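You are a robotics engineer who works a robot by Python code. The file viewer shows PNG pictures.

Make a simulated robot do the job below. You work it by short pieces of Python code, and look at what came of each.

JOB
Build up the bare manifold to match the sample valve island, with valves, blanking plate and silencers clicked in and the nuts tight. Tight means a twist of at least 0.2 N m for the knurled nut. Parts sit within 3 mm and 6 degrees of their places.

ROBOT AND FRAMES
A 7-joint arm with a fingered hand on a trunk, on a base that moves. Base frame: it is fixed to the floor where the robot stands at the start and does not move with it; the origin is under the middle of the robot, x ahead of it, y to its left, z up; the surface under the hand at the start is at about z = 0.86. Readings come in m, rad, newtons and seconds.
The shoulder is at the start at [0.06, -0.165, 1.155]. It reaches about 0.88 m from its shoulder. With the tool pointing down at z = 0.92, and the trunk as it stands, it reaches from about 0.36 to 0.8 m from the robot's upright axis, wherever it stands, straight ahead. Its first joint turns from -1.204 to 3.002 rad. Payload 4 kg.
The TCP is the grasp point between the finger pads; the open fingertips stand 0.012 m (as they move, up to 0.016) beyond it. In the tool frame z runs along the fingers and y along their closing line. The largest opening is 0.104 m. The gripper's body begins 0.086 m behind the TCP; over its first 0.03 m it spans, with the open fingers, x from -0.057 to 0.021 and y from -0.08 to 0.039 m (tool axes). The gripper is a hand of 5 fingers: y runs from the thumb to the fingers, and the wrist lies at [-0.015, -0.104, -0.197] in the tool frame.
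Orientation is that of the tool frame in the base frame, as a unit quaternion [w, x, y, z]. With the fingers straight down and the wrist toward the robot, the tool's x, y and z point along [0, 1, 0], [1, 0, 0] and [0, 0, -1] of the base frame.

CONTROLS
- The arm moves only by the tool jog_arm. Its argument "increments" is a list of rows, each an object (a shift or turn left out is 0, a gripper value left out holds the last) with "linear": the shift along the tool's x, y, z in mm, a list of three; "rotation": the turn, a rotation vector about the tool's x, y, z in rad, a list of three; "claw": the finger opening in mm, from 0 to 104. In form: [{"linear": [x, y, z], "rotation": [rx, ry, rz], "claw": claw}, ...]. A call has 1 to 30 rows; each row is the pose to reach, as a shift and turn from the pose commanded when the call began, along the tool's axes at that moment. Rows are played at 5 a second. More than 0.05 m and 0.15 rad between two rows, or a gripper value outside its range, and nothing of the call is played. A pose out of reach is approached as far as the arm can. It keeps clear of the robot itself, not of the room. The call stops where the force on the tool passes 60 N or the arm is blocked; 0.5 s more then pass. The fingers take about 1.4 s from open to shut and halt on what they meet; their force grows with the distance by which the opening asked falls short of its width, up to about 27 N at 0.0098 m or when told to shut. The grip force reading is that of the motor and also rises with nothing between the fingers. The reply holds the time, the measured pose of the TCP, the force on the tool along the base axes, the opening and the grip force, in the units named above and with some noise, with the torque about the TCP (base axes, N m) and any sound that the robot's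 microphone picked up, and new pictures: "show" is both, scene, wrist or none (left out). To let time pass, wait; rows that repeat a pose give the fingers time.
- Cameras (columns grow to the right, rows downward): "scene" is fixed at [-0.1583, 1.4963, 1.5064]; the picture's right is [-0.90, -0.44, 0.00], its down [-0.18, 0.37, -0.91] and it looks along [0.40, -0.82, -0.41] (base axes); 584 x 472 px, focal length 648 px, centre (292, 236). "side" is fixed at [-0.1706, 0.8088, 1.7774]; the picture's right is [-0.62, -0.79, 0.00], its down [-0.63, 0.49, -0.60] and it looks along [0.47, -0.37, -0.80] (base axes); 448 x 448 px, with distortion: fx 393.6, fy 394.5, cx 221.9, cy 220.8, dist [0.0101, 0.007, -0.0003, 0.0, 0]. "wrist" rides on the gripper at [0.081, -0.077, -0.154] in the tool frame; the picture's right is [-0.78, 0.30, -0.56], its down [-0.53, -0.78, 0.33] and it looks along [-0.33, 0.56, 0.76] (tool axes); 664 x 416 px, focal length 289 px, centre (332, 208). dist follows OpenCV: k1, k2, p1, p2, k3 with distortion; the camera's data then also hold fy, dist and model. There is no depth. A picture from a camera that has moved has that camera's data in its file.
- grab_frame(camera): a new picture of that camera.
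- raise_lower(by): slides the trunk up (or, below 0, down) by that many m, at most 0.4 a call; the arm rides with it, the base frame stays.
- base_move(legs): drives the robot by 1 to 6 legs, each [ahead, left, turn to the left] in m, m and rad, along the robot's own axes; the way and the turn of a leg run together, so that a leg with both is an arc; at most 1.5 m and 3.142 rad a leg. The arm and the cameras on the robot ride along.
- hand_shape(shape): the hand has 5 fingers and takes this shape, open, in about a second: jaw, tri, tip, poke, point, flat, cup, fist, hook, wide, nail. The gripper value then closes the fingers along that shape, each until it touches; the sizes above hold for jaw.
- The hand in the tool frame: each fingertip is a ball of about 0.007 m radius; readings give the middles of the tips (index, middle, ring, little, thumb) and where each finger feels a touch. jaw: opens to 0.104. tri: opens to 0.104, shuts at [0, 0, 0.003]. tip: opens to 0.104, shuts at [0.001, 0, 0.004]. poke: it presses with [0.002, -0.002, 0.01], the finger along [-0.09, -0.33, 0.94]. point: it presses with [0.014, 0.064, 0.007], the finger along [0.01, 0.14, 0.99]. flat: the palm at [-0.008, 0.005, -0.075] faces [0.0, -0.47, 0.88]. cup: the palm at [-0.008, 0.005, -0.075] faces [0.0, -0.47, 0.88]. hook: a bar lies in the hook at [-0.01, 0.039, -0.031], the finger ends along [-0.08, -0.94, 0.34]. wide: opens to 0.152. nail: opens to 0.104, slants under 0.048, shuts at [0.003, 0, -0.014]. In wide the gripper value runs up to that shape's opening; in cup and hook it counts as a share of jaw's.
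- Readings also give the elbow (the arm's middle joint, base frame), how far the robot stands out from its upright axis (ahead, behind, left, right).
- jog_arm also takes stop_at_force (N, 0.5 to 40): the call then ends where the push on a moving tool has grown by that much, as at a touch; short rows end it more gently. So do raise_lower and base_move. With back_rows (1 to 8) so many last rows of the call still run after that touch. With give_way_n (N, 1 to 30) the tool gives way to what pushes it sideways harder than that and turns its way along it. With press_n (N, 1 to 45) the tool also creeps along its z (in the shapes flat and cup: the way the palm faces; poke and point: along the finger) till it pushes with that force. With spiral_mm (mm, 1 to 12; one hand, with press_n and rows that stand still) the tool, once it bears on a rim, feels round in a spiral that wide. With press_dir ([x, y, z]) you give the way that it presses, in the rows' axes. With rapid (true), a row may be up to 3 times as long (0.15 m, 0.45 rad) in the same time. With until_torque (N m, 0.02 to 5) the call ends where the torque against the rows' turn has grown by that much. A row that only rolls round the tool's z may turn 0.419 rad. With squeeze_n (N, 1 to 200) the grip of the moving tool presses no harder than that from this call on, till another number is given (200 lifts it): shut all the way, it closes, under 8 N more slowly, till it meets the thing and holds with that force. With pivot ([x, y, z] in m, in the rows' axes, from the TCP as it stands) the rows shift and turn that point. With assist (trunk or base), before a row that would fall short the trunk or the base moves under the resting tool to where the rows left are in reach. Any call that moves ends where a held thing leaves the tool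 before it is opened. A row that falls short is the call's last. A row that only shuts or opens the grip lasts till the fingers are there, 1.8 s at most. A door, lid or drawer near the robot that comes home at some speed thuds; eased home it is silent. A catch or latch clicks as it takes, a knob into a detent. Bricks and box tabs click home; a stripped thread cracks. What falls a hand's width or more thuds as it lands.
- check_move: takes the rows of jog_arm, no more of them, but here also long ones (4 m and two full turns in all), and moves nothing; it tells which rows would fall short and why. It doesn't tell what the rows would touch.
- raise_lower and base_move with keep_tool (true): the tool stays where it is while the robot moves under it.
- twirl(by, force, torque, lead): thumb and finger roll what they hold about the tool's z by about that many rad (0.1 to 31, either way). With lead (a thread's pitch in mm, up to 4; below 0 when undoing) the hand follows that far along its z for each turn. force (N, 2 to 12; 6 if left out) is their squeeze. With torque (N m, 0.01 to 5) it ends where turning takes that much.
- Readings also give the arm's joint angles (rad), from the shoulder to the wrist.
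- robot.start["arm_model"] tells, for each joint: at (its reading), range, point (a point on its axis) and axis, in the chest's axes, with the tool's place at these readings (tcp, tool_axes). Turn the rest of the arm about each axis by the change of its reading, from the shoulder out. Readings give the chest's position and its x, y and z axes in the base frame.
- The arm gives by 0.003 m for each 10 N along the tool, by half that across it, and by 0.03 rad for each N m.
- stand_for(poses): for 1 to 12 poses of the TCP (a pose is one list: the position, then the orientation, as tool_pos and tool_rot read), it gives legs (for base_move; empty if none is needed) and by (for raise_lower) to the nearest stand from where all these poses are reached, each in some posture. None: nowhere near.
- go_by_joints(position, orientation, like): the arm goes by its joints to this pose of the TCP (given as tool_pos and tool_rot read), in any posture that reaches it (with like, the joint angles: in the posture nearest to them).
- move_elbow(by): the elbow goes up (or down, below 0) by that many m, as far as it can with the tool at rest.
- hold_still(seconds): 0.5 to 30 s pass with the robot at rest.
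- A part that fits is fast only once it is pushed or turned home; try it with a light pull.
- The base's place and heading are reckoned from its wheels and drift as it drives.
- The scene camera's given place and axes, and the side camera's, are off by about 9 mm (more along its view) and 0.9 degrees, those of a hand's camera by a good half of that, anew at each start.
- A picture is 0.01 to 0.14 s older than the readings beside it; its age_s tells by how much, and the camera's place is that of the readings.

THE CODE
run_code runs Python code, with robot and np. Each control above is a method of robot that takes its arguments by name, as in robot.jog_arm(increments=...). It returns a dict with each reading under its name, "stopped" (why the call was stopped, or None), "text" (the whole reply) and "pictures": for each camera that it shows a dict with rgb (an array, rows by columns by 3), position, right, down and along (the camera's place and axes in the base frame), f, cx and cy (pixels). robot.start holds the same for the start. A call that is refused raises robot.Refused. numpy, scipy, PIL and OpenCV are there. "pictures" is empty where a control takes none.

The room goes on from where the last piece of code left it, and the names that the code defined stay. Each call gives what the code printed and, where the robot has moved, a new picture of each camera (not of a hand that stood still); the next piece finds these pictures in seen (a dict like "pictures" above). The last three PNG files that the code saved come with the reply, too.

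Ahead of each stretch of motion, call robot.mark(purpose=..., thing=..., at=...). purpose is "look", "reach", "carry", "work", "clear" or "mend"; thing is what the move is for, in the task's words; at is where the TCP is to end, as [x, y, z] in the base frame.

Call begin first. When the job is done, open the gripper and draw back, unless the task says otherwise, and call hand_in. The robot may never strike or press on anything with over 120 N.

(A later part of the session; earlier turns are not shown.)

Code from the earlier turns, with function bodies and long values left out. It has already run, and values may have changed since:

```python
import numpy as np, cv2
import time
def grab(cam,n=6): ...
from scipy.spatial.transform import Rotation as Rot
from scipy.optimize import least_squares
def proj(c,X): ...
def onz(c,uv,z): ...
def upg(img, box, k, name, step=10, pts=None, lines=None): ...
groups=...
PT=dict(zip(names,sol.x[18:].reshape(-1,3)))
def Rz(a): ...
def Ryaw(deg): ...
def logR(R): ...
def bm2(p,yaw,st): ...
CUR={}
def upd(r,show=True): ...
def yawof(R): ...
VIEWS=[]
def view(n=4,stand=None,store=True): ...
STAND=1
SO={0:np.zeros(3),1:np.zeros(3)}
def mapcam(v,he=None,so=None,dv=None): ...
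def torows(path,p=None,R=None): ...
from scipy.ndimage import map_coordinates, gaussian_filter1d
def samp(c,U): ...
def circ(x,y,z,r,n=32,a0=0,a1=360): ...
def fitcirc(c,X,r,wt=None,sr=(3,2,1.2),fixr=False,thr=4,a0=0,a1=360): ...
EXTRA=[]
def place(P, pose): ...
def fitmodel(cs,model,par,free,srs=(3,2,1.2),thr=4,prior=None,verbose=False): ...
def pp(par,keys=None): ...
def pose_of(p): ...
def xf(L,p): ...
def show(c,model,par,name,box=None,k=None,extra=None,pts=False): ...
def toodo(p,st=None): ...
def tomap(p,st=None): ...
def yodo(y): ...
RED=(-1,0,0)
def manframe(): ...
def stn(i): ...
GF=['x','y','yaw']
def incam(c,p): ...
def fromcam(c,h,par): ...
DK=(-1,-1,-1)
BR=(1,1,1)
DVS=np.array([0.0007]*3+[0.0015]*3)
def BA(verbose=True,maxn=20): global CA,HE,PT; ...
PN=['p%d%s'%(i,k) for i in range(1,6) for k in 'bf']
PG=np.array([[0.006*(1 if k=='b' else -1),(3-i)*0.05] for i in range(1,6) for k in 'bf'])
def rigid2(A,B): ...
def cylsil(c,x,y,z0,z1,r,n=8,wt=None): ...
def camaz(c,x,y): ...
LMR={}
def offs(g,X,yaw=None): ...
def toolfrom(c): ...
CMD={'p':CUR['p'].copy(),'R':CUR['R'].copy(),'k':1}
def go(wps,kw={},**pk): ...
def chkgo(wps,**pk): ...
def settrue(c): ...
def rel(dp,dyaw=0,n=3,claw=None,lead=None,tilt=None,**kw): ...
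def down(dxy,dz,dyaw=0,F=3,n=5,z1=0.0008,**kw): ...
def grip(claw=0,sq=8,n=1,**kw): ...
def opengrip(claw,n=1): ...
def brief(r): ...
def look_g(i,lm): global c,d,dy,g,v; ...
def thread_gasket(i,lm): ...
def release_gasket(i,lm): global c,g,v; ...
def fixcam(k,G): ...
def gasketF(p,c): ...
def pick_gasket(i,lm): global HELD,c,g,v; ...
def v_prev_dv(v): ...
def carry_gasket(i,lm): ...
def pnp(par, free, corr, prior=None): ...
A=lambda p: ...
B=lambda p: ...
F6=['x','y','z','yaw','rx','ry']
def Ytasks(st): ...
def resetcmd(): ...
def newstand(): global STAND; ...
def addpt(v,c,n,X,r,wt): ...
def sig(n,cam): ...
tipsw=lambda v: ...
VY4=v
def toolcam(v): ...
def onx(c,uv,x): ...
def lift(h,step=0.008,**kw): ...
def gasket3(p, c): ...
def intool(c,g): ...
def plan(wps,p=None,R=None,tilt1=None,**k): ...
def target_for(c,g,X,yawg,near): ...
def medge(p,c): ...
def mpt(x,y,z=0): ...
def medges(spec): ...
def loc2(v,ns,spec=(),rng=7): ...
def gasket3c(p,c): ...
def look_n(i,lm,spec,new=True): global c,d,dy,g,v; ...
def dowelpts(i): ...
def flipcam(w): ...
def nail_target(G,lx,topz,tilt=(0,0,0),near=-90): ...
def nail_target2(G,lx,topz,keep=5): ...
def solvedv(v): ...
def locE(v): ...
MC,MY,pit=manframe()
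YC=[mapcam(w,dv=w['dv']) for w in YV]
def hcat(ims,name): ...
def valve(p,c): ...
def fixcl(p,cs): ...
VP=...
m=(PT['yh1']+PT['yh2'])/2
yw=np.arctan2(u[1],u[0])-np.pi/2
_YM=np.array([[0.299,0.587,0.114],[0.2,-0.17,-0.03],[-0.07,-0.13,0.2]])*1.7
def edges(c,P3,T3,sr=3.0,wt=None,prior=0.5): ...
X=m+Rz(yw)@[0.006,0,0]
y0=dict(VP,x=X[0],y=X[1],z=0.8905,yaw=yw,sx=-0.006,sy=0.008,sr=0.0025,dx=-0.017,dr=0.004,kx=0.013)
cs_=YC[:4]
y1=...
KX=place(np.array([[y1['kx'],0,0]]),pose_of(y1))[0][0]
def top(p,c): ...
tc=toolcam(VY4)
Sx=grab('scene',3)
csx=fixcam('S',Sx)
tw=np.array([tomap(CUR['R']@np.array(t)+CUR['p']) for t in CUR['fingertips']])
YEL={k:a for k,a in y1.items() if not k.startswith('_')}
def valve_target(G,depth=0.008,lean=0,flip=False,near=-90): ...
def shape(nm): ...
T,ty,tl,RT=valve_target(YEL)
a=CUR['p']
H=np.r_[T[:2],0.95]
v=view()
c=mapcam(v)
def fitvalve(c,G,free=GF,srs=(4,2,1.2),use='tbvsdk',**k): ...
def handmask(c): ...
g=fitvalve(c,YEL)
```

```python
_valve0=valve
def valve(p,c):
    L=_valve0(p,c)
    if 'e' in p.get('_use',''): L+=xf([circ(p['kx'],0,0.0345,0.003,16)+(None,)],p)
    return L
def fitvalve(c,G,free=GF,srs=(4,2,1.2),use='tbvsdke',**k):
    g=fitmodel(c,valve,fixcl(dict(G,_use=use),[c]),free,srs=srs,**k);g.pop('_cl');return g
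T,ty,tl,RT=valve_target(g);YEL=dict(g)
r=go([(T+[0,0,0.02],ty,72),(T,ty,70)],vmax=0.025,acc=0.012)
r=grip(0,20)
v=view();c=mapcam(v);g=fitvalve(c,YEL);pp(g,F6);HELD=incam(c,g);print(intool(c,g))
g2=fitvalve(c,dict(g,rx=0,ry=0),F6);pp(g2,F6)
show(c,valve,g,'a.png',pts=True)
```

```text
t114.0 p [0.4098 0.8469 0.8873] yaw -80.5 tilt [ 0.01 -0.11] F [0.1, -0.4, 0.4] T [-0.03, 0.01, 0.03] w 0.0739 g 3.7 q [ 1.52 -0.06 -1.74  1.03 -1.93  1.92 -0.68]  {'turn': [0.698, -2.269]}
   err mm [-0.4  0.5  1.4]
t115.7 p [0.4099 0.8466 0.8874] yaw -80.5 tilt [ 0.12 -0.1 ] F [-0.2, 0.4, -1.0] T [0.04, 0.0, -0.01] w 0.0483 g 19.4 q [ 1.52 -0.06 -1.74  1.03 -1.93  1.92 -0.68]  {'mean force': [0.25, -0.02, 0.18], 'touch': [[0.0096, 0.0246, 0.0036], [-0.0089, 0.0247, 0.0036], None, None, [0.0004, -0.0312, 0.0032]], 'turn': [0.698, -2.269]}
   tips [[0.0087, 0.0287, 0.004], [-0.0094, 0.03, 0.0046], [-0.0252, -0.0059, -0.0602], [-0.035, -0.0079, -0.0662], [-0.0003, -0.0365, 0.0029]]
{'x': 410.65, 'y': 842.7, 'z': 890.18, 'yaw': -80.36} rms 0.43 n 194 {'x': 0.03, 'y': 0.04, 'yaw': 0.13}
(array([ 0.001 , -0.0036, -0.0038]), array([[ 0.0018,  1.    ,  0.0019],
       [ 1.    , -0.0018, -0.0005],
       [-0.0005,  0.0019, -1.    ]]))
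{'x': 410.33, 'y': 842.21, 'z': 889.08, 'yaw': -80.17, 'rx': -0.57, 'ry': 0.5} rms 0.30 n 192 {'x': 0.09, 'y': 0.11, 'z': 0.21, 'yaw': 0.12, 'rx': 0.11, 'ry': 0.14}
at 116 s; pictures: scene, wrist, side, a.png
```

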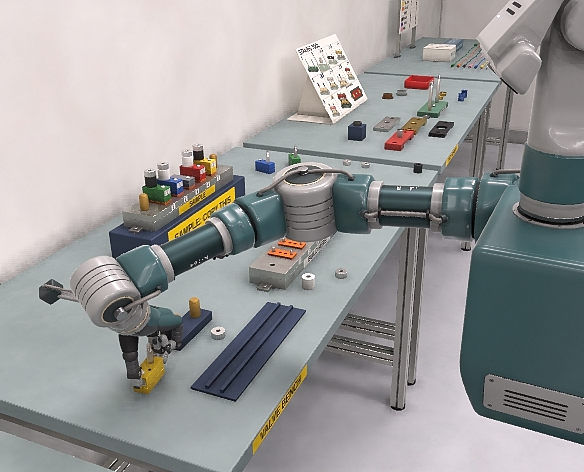

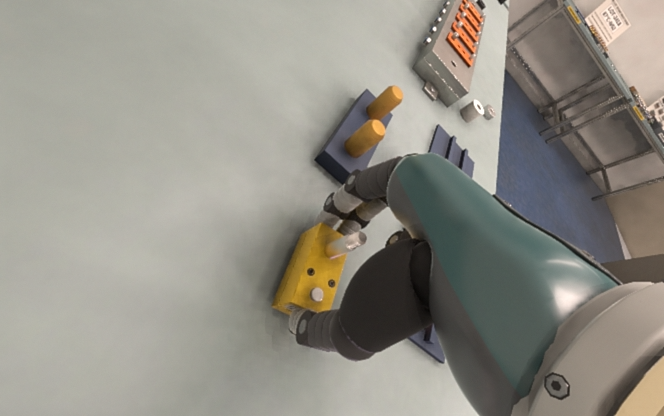

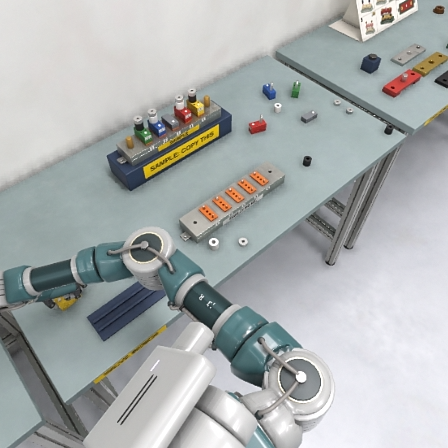

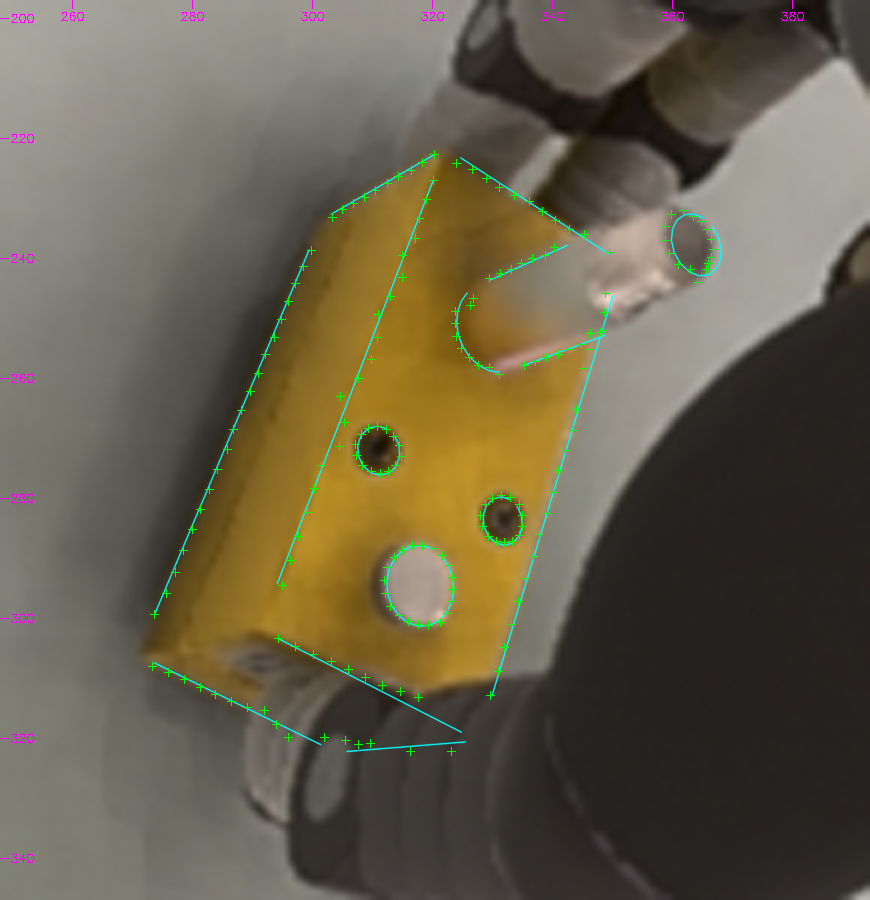

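```python
def Rtasks2(st):
    S_=lambda i,z:np.r_[stn(i)[:2],z]
    T=[(S_(5,0.925),2.4),(S_(5,0.96),2.4),([0.595,0.038,0.885],-113),([0.595,0.038,0.95],-113),(S_(4,0.97),2.4),([0.5,0.15,0.98],-55),([0.717,-0.129,0.885],-20),(S_(2,0.925),-178),(S_(2,0.98),-178),([0.66,-0.213,0.885],-45),(S_(1,0.925),-178),(S_(1,0.98),-178),([0.524,-0.15,0.875],-88),(S_(3,0.96),-178),([0.5,0.2,0.99],-130),([0.52,-0.29,0.875],-40),([0.30,-0.31,0.875],-100),(S_(1,0.99),10),(S_(5,0.99),0)]
    return np.array([bm2(p,y,st) for p,y in T])
out=[]
for ch in (1.158,1.22,1.28):
 for hd in (-10,0,10):
  for bx in (0.02,-0.02,-0.06):
    for by in (0.14,0.18,0.22,0.26):
        m=Rtasks2((bx,by,hd,ch)); out.append((round(m.min(),2),(bx,by,hd,ch),np.round(m,2)))
out.sort(key=lambda a:-a[0])
for o in out[:8]: print(o)
print([o for o in out if o[1][2]==0][:4])
```

```text
(np.float64(0.21), (-0.06, 0.18, 10, 1.22), array([0.29, 0.26, 0.33, 0.28, 0.35, 0.4 , 0.4 , 0.4 , 0.4 , 0.65, 0.25, 0.26, 0.48, 0.48, 0.21, 0.59, 0.52, 0.5 , 0.25]))
(np.float64(0.2), (-0.06, 0.18, 10, 1.28), array([0.34, 0.32, 0.21, 0.32, 0.4 , 0.44, 0.24, 0.38, 0.4 , 0.49, 0.2 , 0.25, 0.56, 0.51, 0.25, 0.52, 0.6 , 0.49, 0.29]))
(np.float64(0.19), (-0.02, 0.14, 10, 1.158), array([0.22, 0.22, 0.28, 0.22, 0.34, 0.39, 0.79, 0.36, 0.35, 0.67, 0.19, 0.19, 0.34, 0.47, 0.19, 0.58, 0.25, 0.36, 0.23]))
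(np.float64(0.19), (-0.06, 0.22, 10, 1.22), array([0.23, 0.2 , 0.35, 0.27, 0.27, 0.42, 0.3 , 0.49, 0.48, 0.52, 0.38, 0.38, 0.49, 0.49, 0.23, 0.67, 0.61, 0.58, 0.19]))
(np.float64(0.19), (-0.02, 0.18, 10, 1.28), array([0.27, 0.22, 0.39, 0.33, 0.3 , 0.42, 0.61, 0.45, 0.46, 0.65, 0.29, 0.32, 0.53, 0.57, 0.31, 0.43, 0.52, 0.45, 0.19]))
(np.float64(0.18), (0.02, 0.14, 10, 1.28), array([0.26, 0.21, 0.39, 0.32, 0.32, 0.39, 0.6 , 0.37, 0.39, 0.54, 0.19, 0.22, 0.47, 0.52, 0.33, 0.29, 0.35, 0.32, 0.18]))
(np.float64(0.17), (-0.02, 0.22, 0, 1.22), array([0.21, 0.18, 0.35, 0.3 , 0.26, 0.44, 0.45, 0.35, 0.36, 0.68, 0.2 , 0.22, 0.48, 0.46, 0.26, 0.62, 0.55, 0.4 , 0.17]))
(np.float64(0.17), (-0.02, 0.22, 0, 1.28), array([0.29, 0.24, 0.37, 0.35, 0.31, 0.45, 0.29, 0.34, 0.36, 0.51, 0.17, 0.2 , 0.54, 0.47, 0.29, 0.55, 0.51, 0.41, 0.21]))
[(np.float64(0.17), (-0.02, 0.22, 0, 1.22), array([0.21, 0.18, 0.35, 0.3 , 0.26, 0.44, 0.45, 0.35, 0.36, 0.68, 0.2 , 0.22, 0.48, 0.46, 0.26, 0.62, 0.55, 0.4 , 0.17])), (np.float64(0.17), (-0.02, 0.22, 0, 1.28), array([0.29, 0.24, 0.37, 0.35, 0.31, 0.45, 0.29, 0.34, 0.36, 0.51, 0.17, 0.2 , 0.54, 0.47, 0.29, 0.55, 0.51, 0.41, 0.21])), (np.float64(0.16), (-0.02, 0.22, 0, 1.158), array([0.17, 0.16, 0.3 , 0.24, 0.25, 0.44, 0.56, 0.36, 0.35, 0.75, 0.22, 0.22, 0.42, 0.45, 0.2 , 0.69, 0.48, 0.41, 0.17])), (np.float64(0.14), (-0.06, 0.22, 0, 1.158), array([0.29, 0.28, 0.25, 0.22, 0.36, 0.43, 0.18, 0.29, 0.28, 0.42, 0.14, 0.14, 0.46, 0.38, 0.14, 0.73, 0.46, 0.43, 0.29]))]
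at 116 s; pictures: none, as the robot has not moved
```

```python
def emu(wps,st):
    bx,by,hd,ch=st;cn=np.array(CUR['chest position']);out=[];yprev=CUR['yaw'];pprev=None
    for p,y in wps:
        pc=Rz(-np.radians(hd))@(np.array(p)-[bx,by,ch])+cn;yy=y-hd
        n=int(abs(yy-yprev)//100)+1
        for k in range(1,n+1):
            q=pc if pprev is None else pprev+(pc-pprev)*k/n
            out.append((q,Ryaw(yprev+(yy-yprev)*k/n),None))
        yprev=yy;pprev=pc
    t=robot.check_move(increments=torows(out,CMD['p'],CMD['R']))['text'];print(len(out),t.split('fingertips')[0])
S_=lambda i,z:np.r_[stn(i)[:2],z]
for stR in [(-0.04,0.20,10,1.22)]:
    A=[(S_(5,0.98),2.4),(S_(5,0.925),2.4),(S_(5,0.98),2.4)]
    emu(A+[([0.524,-0.15,0.94],-88),([0.524,-0.15,0.875],-88),([0.524,-0.15,0.98],-88),(S_(3,0.98),-178),(S_(3,0.915),-178),(S_(3,0.98),-178),([0.595,0.038,0.96],-113),([0.595,0.038,0.885],-113),([0.595,0.038,0.99],-113),(S_(4,0.99),2.4),(S_(4,0.925),2.4)],stR)
    emu(A+[([0.717,-0.129,0.95],-20),([0.717,-0.129,0.885],-20),([0.717,-0.129,0.96],-20),([0.52,0.05,1.0],-90),(S_(2,1.0),-178),(S_(2,0.925),-178),(S_(2,1.0),-178),([0.66,-0.213,0.96],-45),([0.66,-0.213,0.885],-45),([0.66,-0.213,0.96],-45),([0.52,0.05,1.0],-90),(S_(1,1.0),-178),(S_(1,0.925),-178)],stR)
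```

```text
15 every row is in reach

17 every row is in reach
at 116 s; pictures: scene, wrist, side
```

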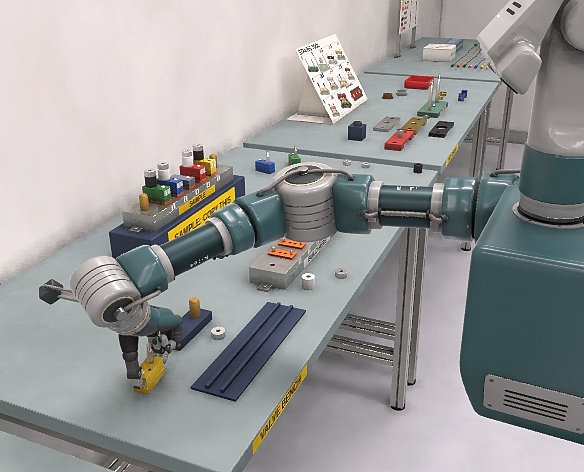

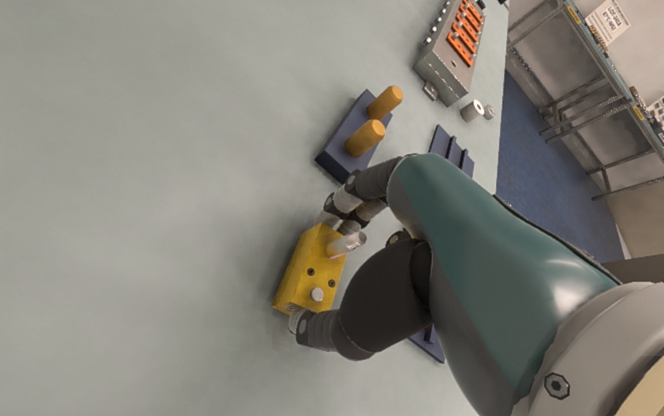

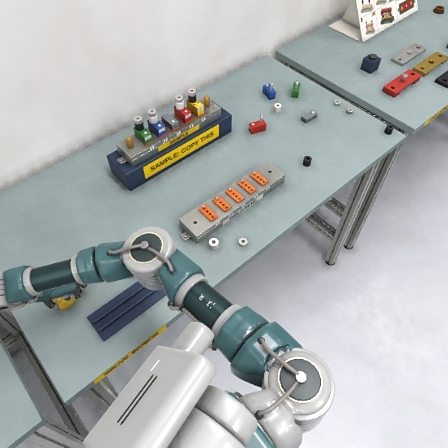

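```python
robot.mark(purpose='carry',thing='yellow valve',at=[float(x) for x in toodo(stn(5))+[0,0,0.029]])
r=upd(robot.raise_lower(by=0.065));CMD['p']=CMD['p']+[0,0,0.065];print(r['chest position'],r['chest axes'][0])
cn=np.array(r['chest position']);hd0=np.arctan2(r['chest axes'][0][1],r['chest axes'][0][0])
goal=toodo([-0.04,0.20,0])[:2];hd1=np.radians(10);dth=hd1-hd0
P5=toodo(stn(5));Hn=np.r_[cn[:2]+(Rz(-dth)@np.r_[P5[:2]-goal,0])[:2],0.966]
r=go([(Hn,2.4-np.degrees(dth))],wmax=0.11)
if not r['stopped']:
    dd=(Rz(-hd0-dth/2)@np.r_[goal-cn[:2],0])[:2]/(np.sin(dth/2)/(dth/2));print(dd,dth)
    r=upd(robot.base_move(legs=[[float(dd[0]),float(dd[1]),float(dth)]]));print(r['robot x, y, heading'],r['chest position'],r['chest axes'][0]);newstand()
v=view();c=mapcam(v)
upg(v['rgb'],(0,0,664,416),2,'a.png',pts=list(proj(c,[stn(i)+Rz(MY)@[x,0,0.0048] for i in range(1,6) for x in(0.006,-0.006)]+[PT['hL'],PT['hR'],PT['cbA']])),step=50)
```

```text
t117.0 p [0.41   0.8458 0.9508] yaw -80.5 tilt [ 0.12 -0.1 ] F [0.0, 0.3, -0.6] T [0.03, 0.0, -0.01] w 0.0466 g 19.7 q [ 1.52 -0.06 -1.74  1.04 -1.92  1.92 -0.68]  {'touch': [[0.0087, 0.0247, 0.0037], [-0.0089, 0.0249, 0.0045], None, None, [0.0002, -0.0307, 0.003]]}
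[-0.1811, 0.8037, 1.2233] [1.0, -0.0051, -0.0036]
t120.2 p [0.2495 0.7393 0.9659] yaw -7.7 tilt [0.09 0.08] F [1.4, 0.2, -1.7] T [-0.03, -0.05, 0.0] w 0.0465 g 19.8 q [ 1.74  0.69 -1.97  2.35 -2.32  1.45 -1.23]  {'touch': [[0.0086, 0.0244, 0.0036], [-0.0091, 0.0246, 0.004], None, None, [0.0001, -0.0312, 0.0033]], 'turn': [4.887, -1.222]}
   err mm [-0.7 -1.8 -0.1]
[ 0.0914 -0.6078] 0.179632880983123
t124.7 p [0.3954 0.2237 0.9662] yaw 2.8 tilt [-0.08  0.08] F [0.3, 0.3, -1.2] T [0.01, 0.03, 0.03] w 0.0458 g 20.0 q [ 1.74  0.69 -1.97  2.35 -2.32  1.45 -1.23]  {'touch': [[0.0086, 0.0259, 0.0044], [-0.0087, 0.025, 0.0042], None, None, [0.0009, -0.0305, 0.0034]]}
[-0.0455, 0.2082, 0.18] [-0.0408, 0.2046, 1.2222] [0.984, 0.1779, -0.0025]
at 125 s; pictures: scene, wrist, side, a.png
```

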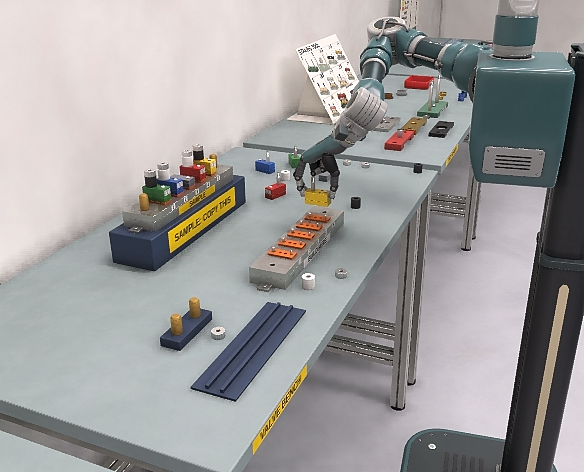

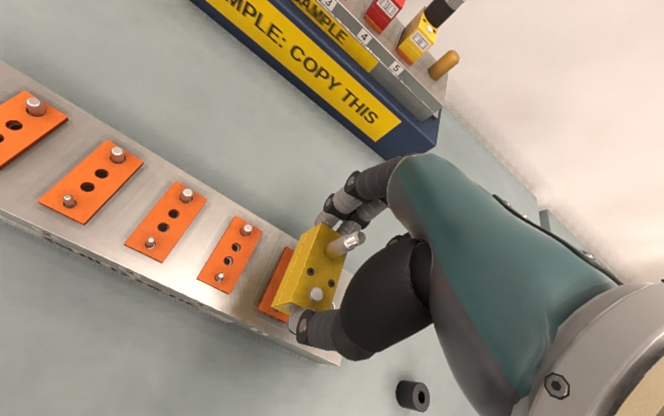

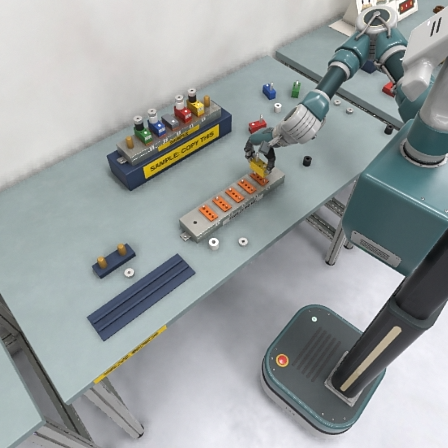

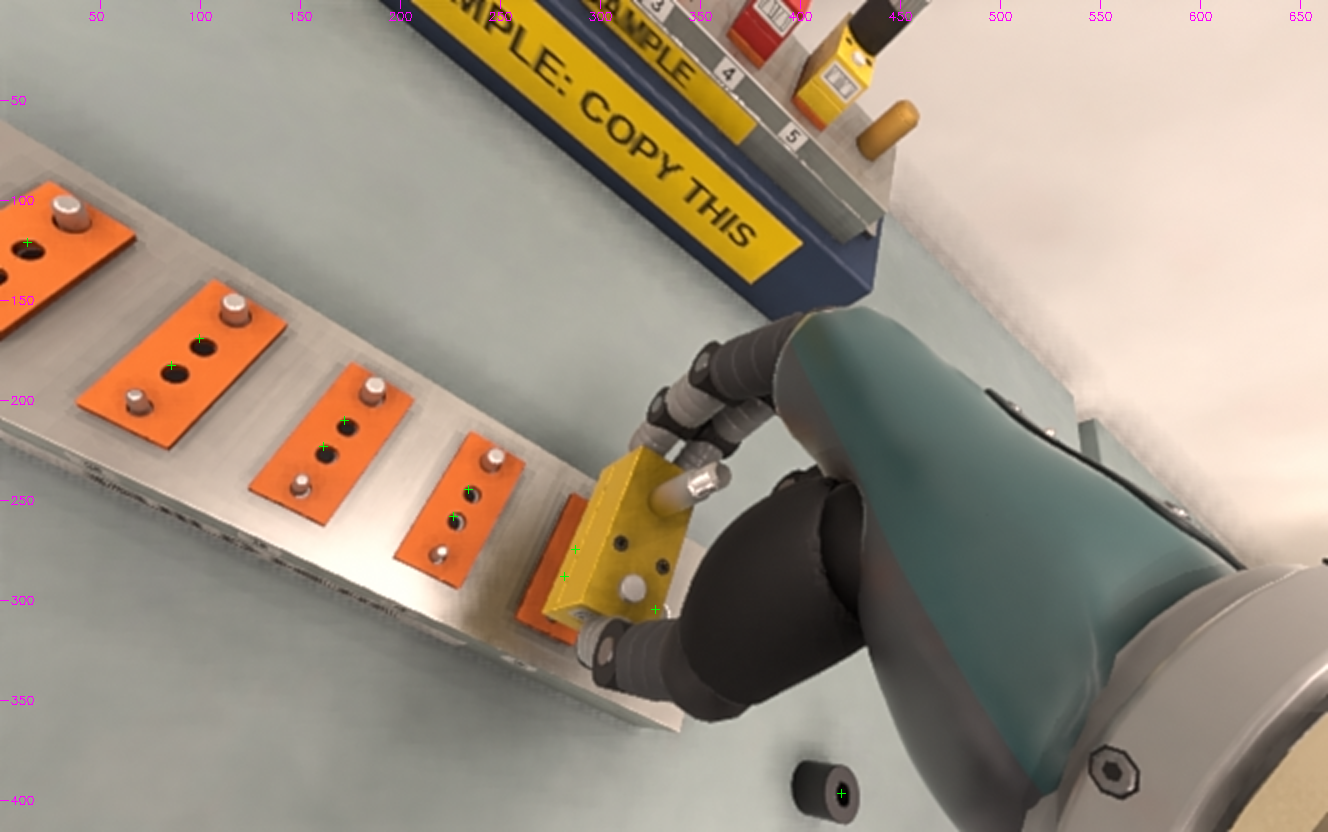

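```python
placed={}
for j,w in enumerate(VIEWS):
    pm=tomap(w['tp'],w['stand'])
    for i in range(1,6):
        if i not in placed and np.linalg.norm((pm-stn(i))[:2])<0.01 and pm[2]<0.912 and (w['w']>0.06 or 0.03<w['w']<0.04): placed[i]=j
placed.setdefault(1,len(VIEWS)-4);print(placed,len(VIEWS))
QN=[]
for i in range(1,6):
    for k,x in(('b',0.006),('f',-0.006)):
        n='q%d%s'%(i,k);PT[n]=stn(i)+Rz(MY)@[x,0,0.0047];LMR[n]=(0.0034,RED);QN.append(n)
def isorange(c,X,r):
    a=samp(c,proj(c,circ(*X,r,16)[0]));return ((a[:,0]>1.6*a[:,2])&(a[:,0]>1.35*a[:,1])).mean()
def addq(w,c,ns,sr=(2.5,1.5,1.2)):
    for n in ns:
        u=proj(c,PT[n])[0]
        if not(12<u[0]<650 and 12<u[1]<404) or ((PT[n]-c['position'])@c['R'][:,2])<0.05 or np.linalg.norm(PT[n]-c['position'])>0.3: continue
        if isorange(c,PT[n],0.0056)<0.9: continue
        f=fitcirc(c,PT[n],0.0034,wt=RED,sr=sr)
        if f and f[2]<0.2 and f[3]>0.87 and abs(f[1]-0.0034)<0.0004: w['obs'][n]=proj(c,f[0])[0]
for j,w in enumerate(VIEWS[:-1]):
    if len(w['obs'])>=2 and 'dv' in w: addq(w,mapcam(w,dv=w['dv']),[n for n in QN if placed[int(n[1])]<=j])
print({n:sum(n in w['obs'] for w in VIEWS) for n in QN})
c=mapcam(v);o=np.array([1.5,3.6])
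for n in QN[:8]:
    if n=='q1f': continue
    f=fitcirc(c,onz(c,proj(c,PT[n])[0]+o,PT[n][2]),0.0034,wt=RED,sr=(2.5,1.5,1.2));print(n,f[1:]);v['obs'][n]=proj(c,f[0])[0]
LMR['cbA']=(0.0052,DK);f=fitcirc(c,onz(c,(422,397.5),PT['cbA'][2]),0.0052,wt=DK);v['obs']['cbA']=proj(c,f[0])[0]
groups['q']=QN
# tie the gaskets to their stations within the dowel clearance
def qtie(X):
    A=rigid2(PG,X[:10,:2])[0];return np.r_[((X[10:,:2]-A)/0.0005).ravel(),(X[10:,2].mean()-X[:10,2].mean()-0.0046)/0.0004]
EXTRA.append((qtie,PN+QN))
t=time.time();BA();print(time.time()-t);MC,MY,pit=manframe()
for n in QN: print(n,np.round(Rz(MY).T@(PT[n]-stn(int(n[1])))*1000,2),end=' ')
```

```text
{5: 7, 4: 13, 3: 32, 2: 39, 1: 46} 50
{'q1b': 0, 'q1f': 0, 'q2b': 2, 'q2f': 1, 'q3b': 2, 'q3f': 3, 'q4b': 6, 'q4f': 2, 'q5b': 5, 'q5f': 2}
q1b (np.float64(0.003398951554201232), np.float64(0.09827229418942648), np.float64(1.0))
q2b (np.float64(0.0033803331294393977), np.float64(0.11230954915223006), np.float64(1.0))
q2f (np.float64(0.0033530059217893246), np.float64(0.10640743710774361), np.float64(1.0))
q3b (np.float64(0.0032452483650386656), np.float64(0.12632258755427053), np.float64(1.0))
q3f (np.float64(0.003209398400642001), np.float64(0.2548899765553811), np.float64(1.0))
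q4b (np.float64(0.0033810786493884146), np.float64(0.35897917643436283), np.float64(1.0))
q4f (np.float64(0.0022826316542033207), np.float64(0.37143135455124304), np.float64(1.0))
cost 223 dof 788 HE [ 5.7 -1.9  0.5  4.  -2.3  5.6] +- [0.4 0.4 0.7 0.9 0.9 0.8]
SO {0: array([0., 0., 0.]), 1: array([-0.3, -6.1, -0.8]), 2: array([-1.4, -6.9, -2.1]), 3: array([-0.3, -4.6, -1.8])}
rms [0.1, 0.11, 0.04, 0.04, 0.05, 0.03, 0.03, 0.04, 0.05, 0.04, 0.03, 0.03, 0.03, 0.08, 0.04, 0.03, 0.03, 0.04, 0.05, 0.04, 0.04, 0.04, 0.04, 0.03, 0.04, 0.03, 0.06, 0.03, 0.1, 0.11, 0.04, 0.06, 0.1, 0.06, 0.05, 0.05, 0.08, 0.14, 0.16, 0.03, 0.02, 0.14, 0.04, 0.0, 0.3]
dv [[-0.3, -0.0, -0.4, 0.3, 0.2, 0.1], [-0.9, 0.7, 0.9, -0.1, 0.2, 0.1], [-0.0, 0.1, -0.0, 0.0, -0.0, -0.0], [-0.0, -0.0, 1.1, 1.0, 0.2, -0.0]]
z {'man': 0.8967, 'gas': 0.8775, 'nut': 0.8725, 'coil': 0.8847, 'dot': 0.8927, 'st': 0.9251, 'tray': 0.8647, 'sil': 0.9132, 'q': 0.9014}
10.250876188278198
q1b [5.56 0.98 4.74] q1f [-6.   -0.    4.71] q2b [5.49 0.1  4.61] q2f [-6.56  0.11  4.66] q3b [ 5.43 -0.2   4.84] q3f [-6.55 -0.13  4.83] q4b [ 5.95 -0.13  4.71] q4f [-6.26  0.14  4.7 ] q5b [ 5.62 -0.21  4.67] q5f [-6.29 -0.28  4.69]
at 125 s; pictures: none, as the robot has not moved
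```

```python
for n in('q4b','q4f','q3f'): v['obs'].pop(n,None)
BA(False);MC,MY,pit=manframe()
def loc3(v,ns=(),spec=(),dow=(),extra=None,verbose=True):
    c=mapcam(v,dv=v.get('dv'));
    def dedges(c):
        L=[]
        for i in dow:
            for x,r_ in((0.021,0.00285),(-0.02,0.0014)):
                X=stn(i)+Rz(MY)@[x,0,0.0127];az=camaz(c,X[0],X[1]);L.append(circ(X[0],X[1],X[2],r_,12,az-100,az+100)+(BR,))
        return L
    for it,sr in enumerate((4,2,1.3)):
        v['obs']={};addq(v,c,[n for n in ns if n[0]=='q'],sr=(sr,1.3))
        for n in ns:
            if n[0]=='q': continue
            u=proj(c,PT[n])[0]
            if not(12<u[0]<650 and 12<u[1]<404): continue
            r_,wt=LMR[n];f=fitcirc(c,PT[n],r_,wt=wt,sr=(sr,1.3))
            if f and f[2]<0.25 and f[3]>0.85 and abs(f[1]/r_-1)<0.15: v['obs'][n]=proj(c,f[0])[0]
        X=np.array([PT[n] for n in v['obs']]).reshape(-1,3);U=np.array(list(v['obs'].values())).reshape(-1,2)
        L=[l+(None,0.6) for l in medges(spec)]+[l+(0.5,) for l in dedges(c)]+([l+(0.6,) for l in extra(c)] if extra else [])
        E=[]
        for P3,T3,wt,sg in L:
            e,n_,st=edges(c,P3,T3,sr,wt);ok=(st>6)&~inhand(e);E.append((P3[ok],e[ok],n_[ok],np.full(ok.sum(),sg)))
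        P3,e,n_,sg=[np.concatenate([a[k] for a in E]) for k in range(4)] if E else (np.zeros((0,3)),np.zeros((0,2)),np.zeros((0,2)),np.zeros(0))
        def f(d):
            cc=mapcam(v,dv=d);r=[d/DVS/1.5]
            if len(X): r.append(((proj(cc,X)-U)/0.25).ravel())
            if len(P3): r.append(((proj(cc,P3)-e)*n_).sum(1)/sg)
            return np.concatenate(r)
        so=least_squares(f,v.get('dv',np.zeros(6)),x_scale=1e-3,loss='cauchy',f_scale=1.5);v['dv']=so.x;c=mapcam(v,dv=so.x)
    if verbose: print('   loc',list(v['obs']),'pt rms %.2f'%(np.sqrt(np.mean((proj(c,X)-U)**2)) if len(X) else 0),'edges',len(P3),'med %.2f'%(np.median(np.abs(so.fun[6+2*len(X):])*sg) if len(P3) else 0),'dv',np.round(v['dv']*1000,1))
    c['_L']=[l[0] for l in L]
    return c
HPOLY=np.array([(318,215),(345,170),(410,148),(445,150),(510,200),(664,270),(664,416),(465,416),(432,325),(400,345),(360,365),(300,352),(284,330),(288,305),(335,305),(345,265),(375,240),(350,245),(320,235)],np.float32)
def inhand(U): return np.array([cv2.pointPolygonTest(HPOLY,(float(a),float(b)),False)>=0 for a,b in U],bool)
SPV5=[('b',-0.06,0.11),('f',-0.08,0.07)]
c=loc3(v,QN,SPV5,dow=(1,2,3,4))
g=fitvalve(c,fromcam(c,HELD,VP),F6,srs=(3,2,1.2));d,dy=offs(g,stn(5));H2=incam(c,g);print((H2[0]-HELD[0])*1000,np.degrees(logR(H2[1]@HELD[1].T)))
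show(c,valve,g,'a.png',box=(130,160,390,370),k=5,extra=c['_L'],pts=True)
```

```text
loc ['q1b', 'q2b', 'q2f', 'q3b'] pt rms 1.04 edges 134 med 0.10 dv [ 0.2 -0.5  0.4  0.   0.9 -1.5]
   off mm [-2.98  4.46 70.75] yaw 0.13 tilt [-0.7  1. ] rms 0.34 n 194
[-0.5414  0.4098  1.9805] [-1.0166  0.1138 -0.5099]
at 125 s; pictures: a.png
```

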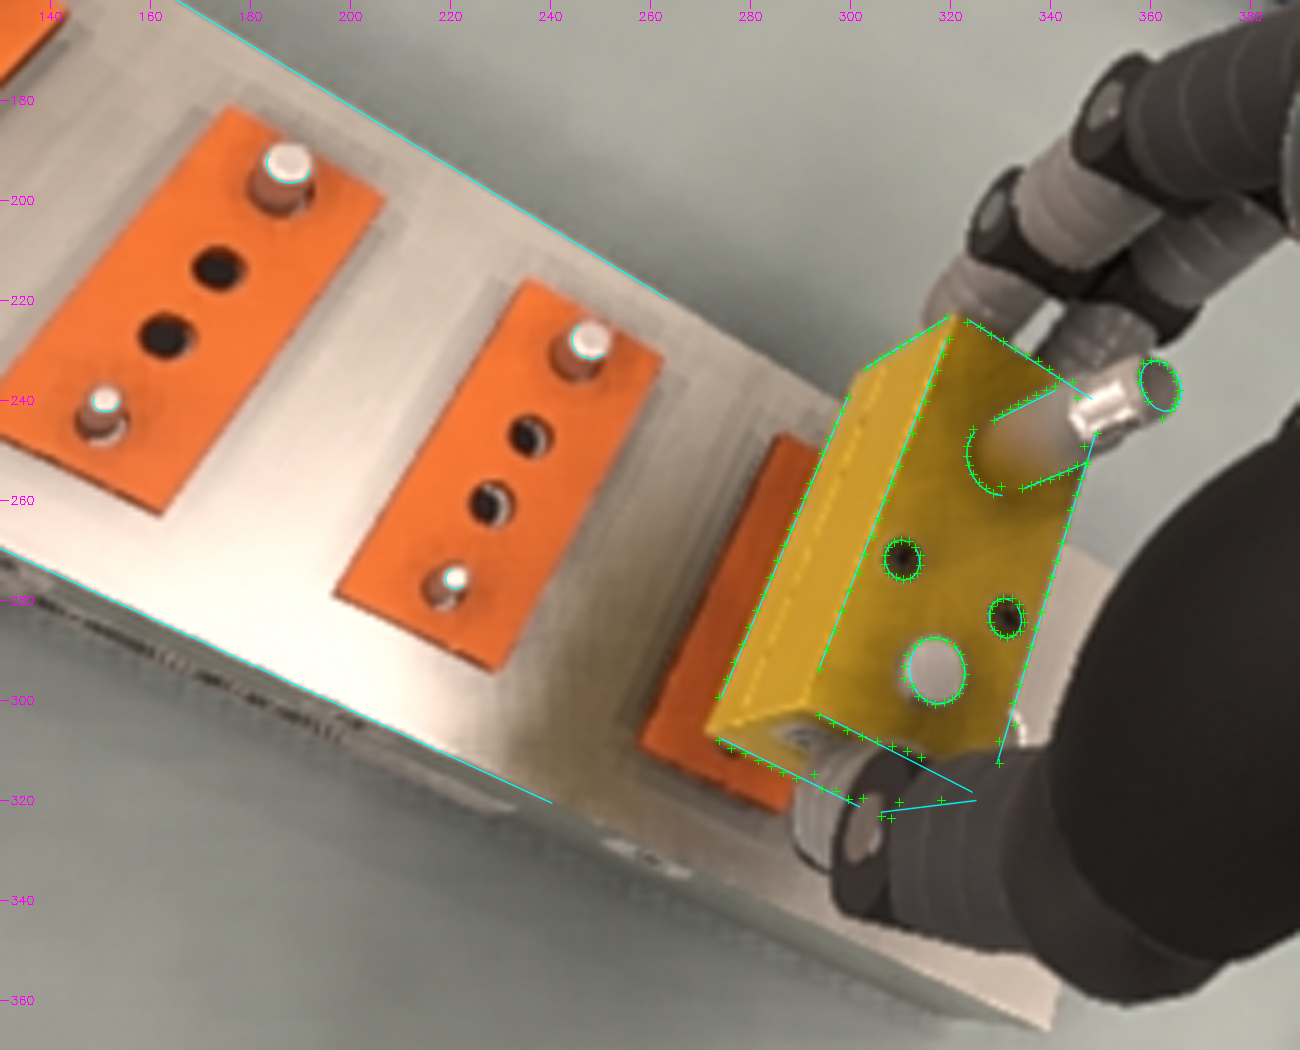

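```python
def align(c,g,X,yawg,n=3,lead=None,gain=1.0,tgain=1.0,**kw):
    """move so that the held part's origin goes to map point X, level, with map yaw yawg"""
    p,R=toolfrom(c);_,Rg=place(np.zeros((1,3)),pose_of(g));o=pose_of(g)[:3]
    w=logR((Rz(yawg) if yawg is not None else Rz(g['yaw']))@Rg.T);w[:2]*=tgain;w[2]*=gain;dR=Rot.from_rotvec(w).as_matrix()
    dp=(X+dR@(p-o))-p;dp[:2]*=gain;Z=Rz(SO[STAND][2]).T
    return rel(Z@dp,np.degrees(w[2]),n=n,lead=lead,tilt=Z@np.r_[w[:2],0],**kw)
def maskfor(c):
    m=np.zeros(c['avg'].shape[:2],np.uint8);cv2.fillPoly(m,[np.array([(286,330),(288,312),(298,305),(312,309),(338,308),(345,270),(420,230),(420,370),(300,360)],np.int32)],1);return m>0
def look_v(i,spec,dow,ns=(),new=True,extra=None,prior=True):
    global v,c,g,d,dy,db,HELD
    if new: v=view()
    c=loc3(v,ns,spec,dow,extra);c['mask']=maskfor(c);g0=fromcam(c,HELD,VP)
    g=fitvalve(c,g0,F6,srs=(3,2,1.2));H2=incam(c,g);print('   in-hand change',np.round((H2[0]-HELD[0])*1000,2),np.round(np.degrees(logR(H2[1]@HELD[1].T)),2));HELD=H2
    d,dy=offs(g,stn(i));db=place(np.array([[0.021,0,-g['h']],[-0.02,0,-g['h']]]),pose_of(g))[0]-[stn(i)+Rz(MY)@[x,0,0] for x in(0.021,-0.02)];print('   holes off',np.round(db*1000,2).tolist())
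look_v(5,SPV5,(1,2,3,4),new=False)
align(c,g,stn(5)+[0,0,0.046],MY,n=4,lead=3,tgain=0.8)
look_v(5,SPV5,(2,3,4))
show(c,valve,g,'a.png',box=(130,160,390,370),k=5,extra=c['_L'],pts=True)
```

```text
loc [] pt rms 0.00 edges 134 med 0.08 dv [ 0.2 -0.5  0.4 -0.5  0.4 -1.5]
   in-hand change [-0.55  0.4   1.81] [-1.1   0.11 -0.5 ]
   off mm [-3.08  4.52 70.87] yaw 0.08 tilt [-0.8  1.1] rms 0.31 n 175
   holes off [[-3.6, 4.14, 41.99], [-3.59, 4.09, 42.75]]
t125.9 p [0.3981 0.2203 0.9408] yaw 2.8 tilt [0.87 0.75] F [-0.4, 1.0, -1.5] T [-0.02, 0.0, 0.0] w 0.0458 g 20.5 q [ 1.68  0.7  -2.02  2.34 -2.43  1.43 -1.2 ]  {'touch': [[0.0096, 0.0254, 0.0042], [-0.0094, 0.0255, 0.0044], None, None, [-0.0003, -0.0307, 0.0035]], 'turn': [4.887, -1.222]}
   asked [  3.1  -4.5 -24.8] moved [  2.7  -3.4 -25.4]
   loc [] pt rms 0.00 edges 120 med 0.09 dv [-0.2  0.4 -1.3 -0.7 -0.5  0.3]
   in-hand change [-0.02  0.02  0.15] [-0.05 -0.02  0.01]
   off mm [-0.23  0.3  45.26] yaw 0.09 tilt [-0.1  0.1] rms 0.32 n 176
   holes off [[-0.26, 0.26, 16.74], [-0.25, 0.2, 16.78]]
at 126 s; pictures: scene, wrist, side, a.png
```

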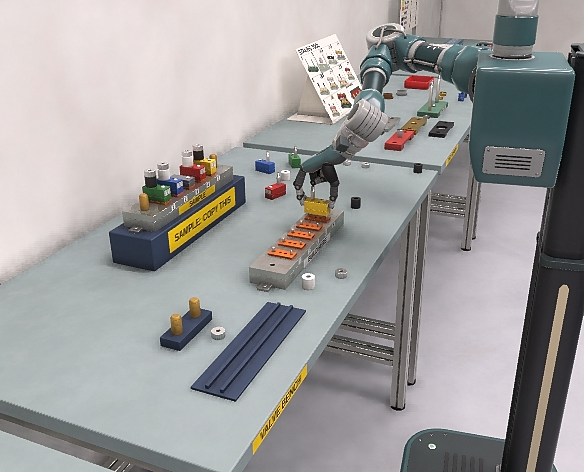

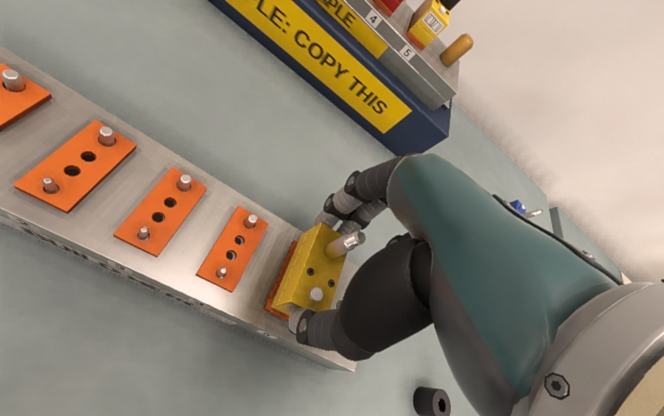

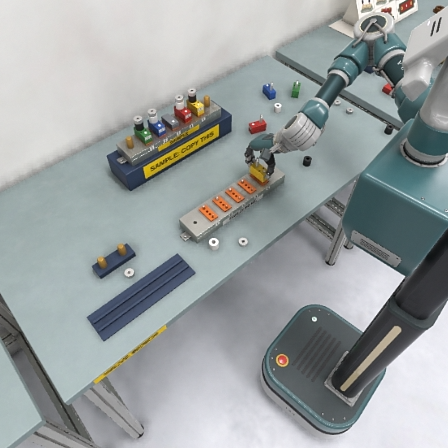

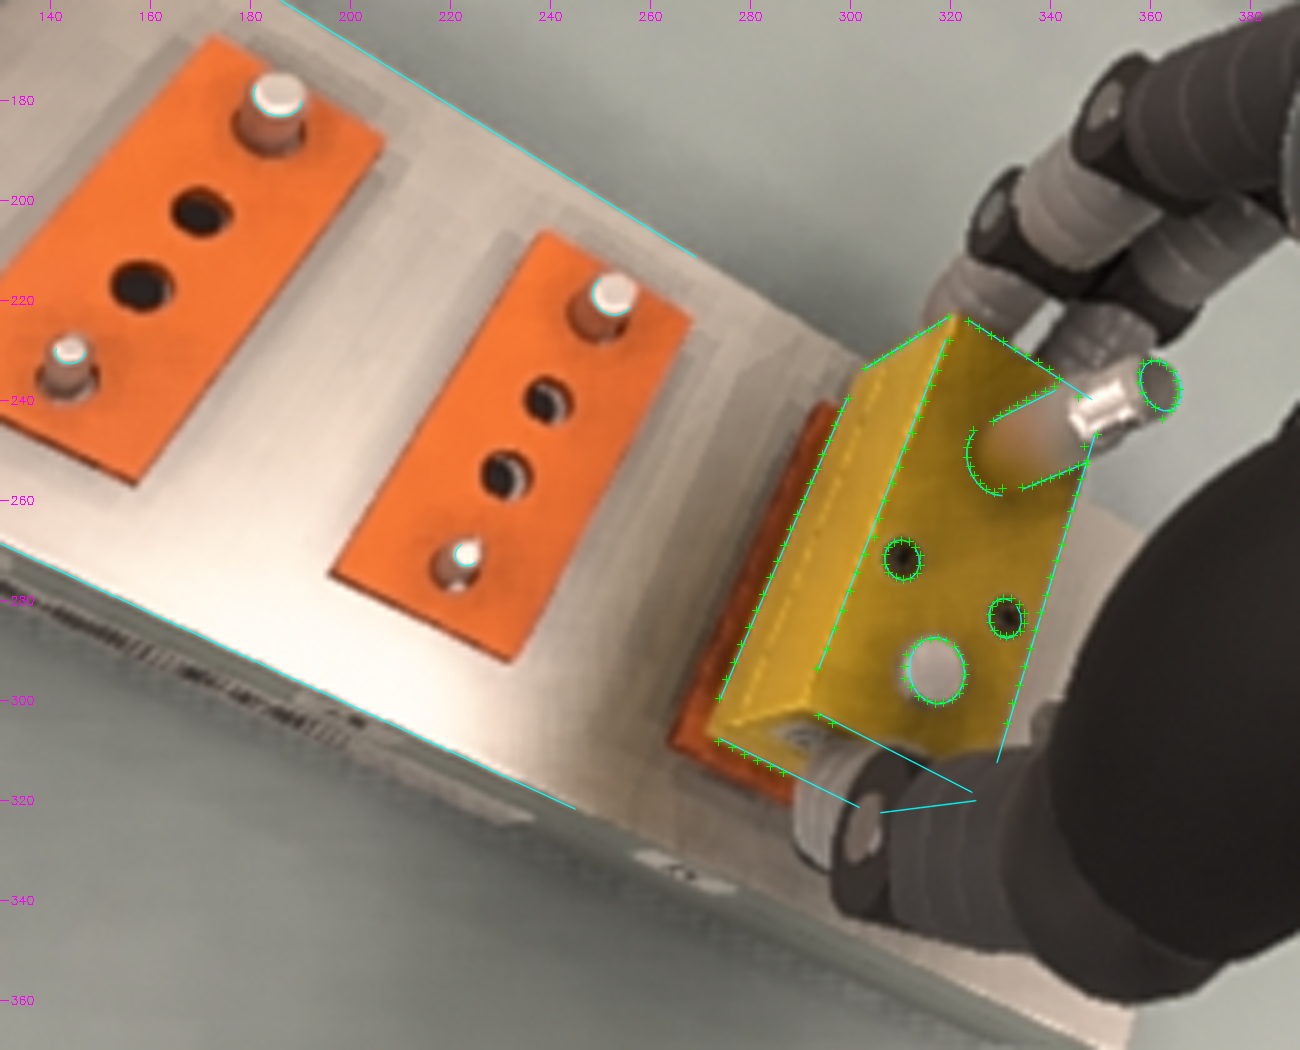

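```python
robot.mark(purpose='work',thing='yellow valve',at=[float(x) for x in CUR['p']-[0,0,0.012]])
r=down([0,0],0.015,F=5,n=6);print(r['text'])
look_v(5,SPV5,(2,3,4))
show(c,valve,g,'a.png',box=(230,190,390,350),k=6,extra=c['_L'])
```

```text
t127.6 p [0.3987 0.2197 0.9289] yaw 2.7 tilt [0.95 0.83] F [0.8, 0.1, 3.7] T [0.01, -0.01, 0.0] w 0.0458 g 20.1 q [ 1.66  0.7  -2.03  2.32 -2.47  1.42 -1.19]  {'touch': [[0.0093, 0.0255, 0.0039], [-0.0084, 0.0255, 0.004], None, None, [0.0001, -0.03, 0.0026]], 'turn': [4.887, -1.222]}
   asked [  0.   0. -15.] moved [  0.6  -0.6 -11.9]
time: 127.6
tool_pos: [0.3987, 0.2197, 0.9289]
tool_rot: [0.001, 0.69, 0.724, 0.011]
force: [0.8, 0.1, 3.7]
ft_torque: [0.01, -0.01, 0.0]
width: 0.0458
grasp_force: 20.1
shape: tri
fingertips: [[0.0092, 0.0301, 0.0037], [-0.0091, 0.0305, 0.0041], [-0.0254, -0.0056, -0.0651], [-0.0365, -0.0045, -0.0712], [0.0006, -0.035, 0.0033]]
touch: [[0.0093, 0.0255, 0.0039], [-0.0084, 0.0255, 0.004], -, -, [0.0001, -0.03, 0.0026]]
joint angles: [1.656, 0.698, -2.032, 2.321, -2.468, 1.419, -1.192]
elbow: [0.3458, -0.0953, 1.2373]
joints allow a turn about the tool's z of: [4.887, -1.222]
trunk travel left (down, up): [-0.717, 0.193]
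robot x, y, heading: [-0.0454, 0.2081, 0.18]
stands out: [0.502, 0.24, 0.24, 0.447]
chest position: [-0.0413, 0.2046, 1.2223]
chest axes: [[0.984, 0.1779, -0.0021], [-0.1779, 0.984, 0.0022], [0.0024, -0.0018, 1.0]]
   loc [] pt rms 0.00 edges 119 med 0.12 dv [ 1.   0.1 -1.8 -0.8 -1.7 -0. ]
   in-hand change [ 0.24 -0.14 -0.36] [ 0.25 -0.05  0.09]
   off mm [ 0.37  0.04 33.87] yaw 0.20 tilt [ 0.1 -0.2] rms 0.41 n 174
   holes off [[0.47, 0.17, 5.45], [0.47, 0.02, 5.3]]
at 128 s; pictures: scene, wrist, side, a.png
```

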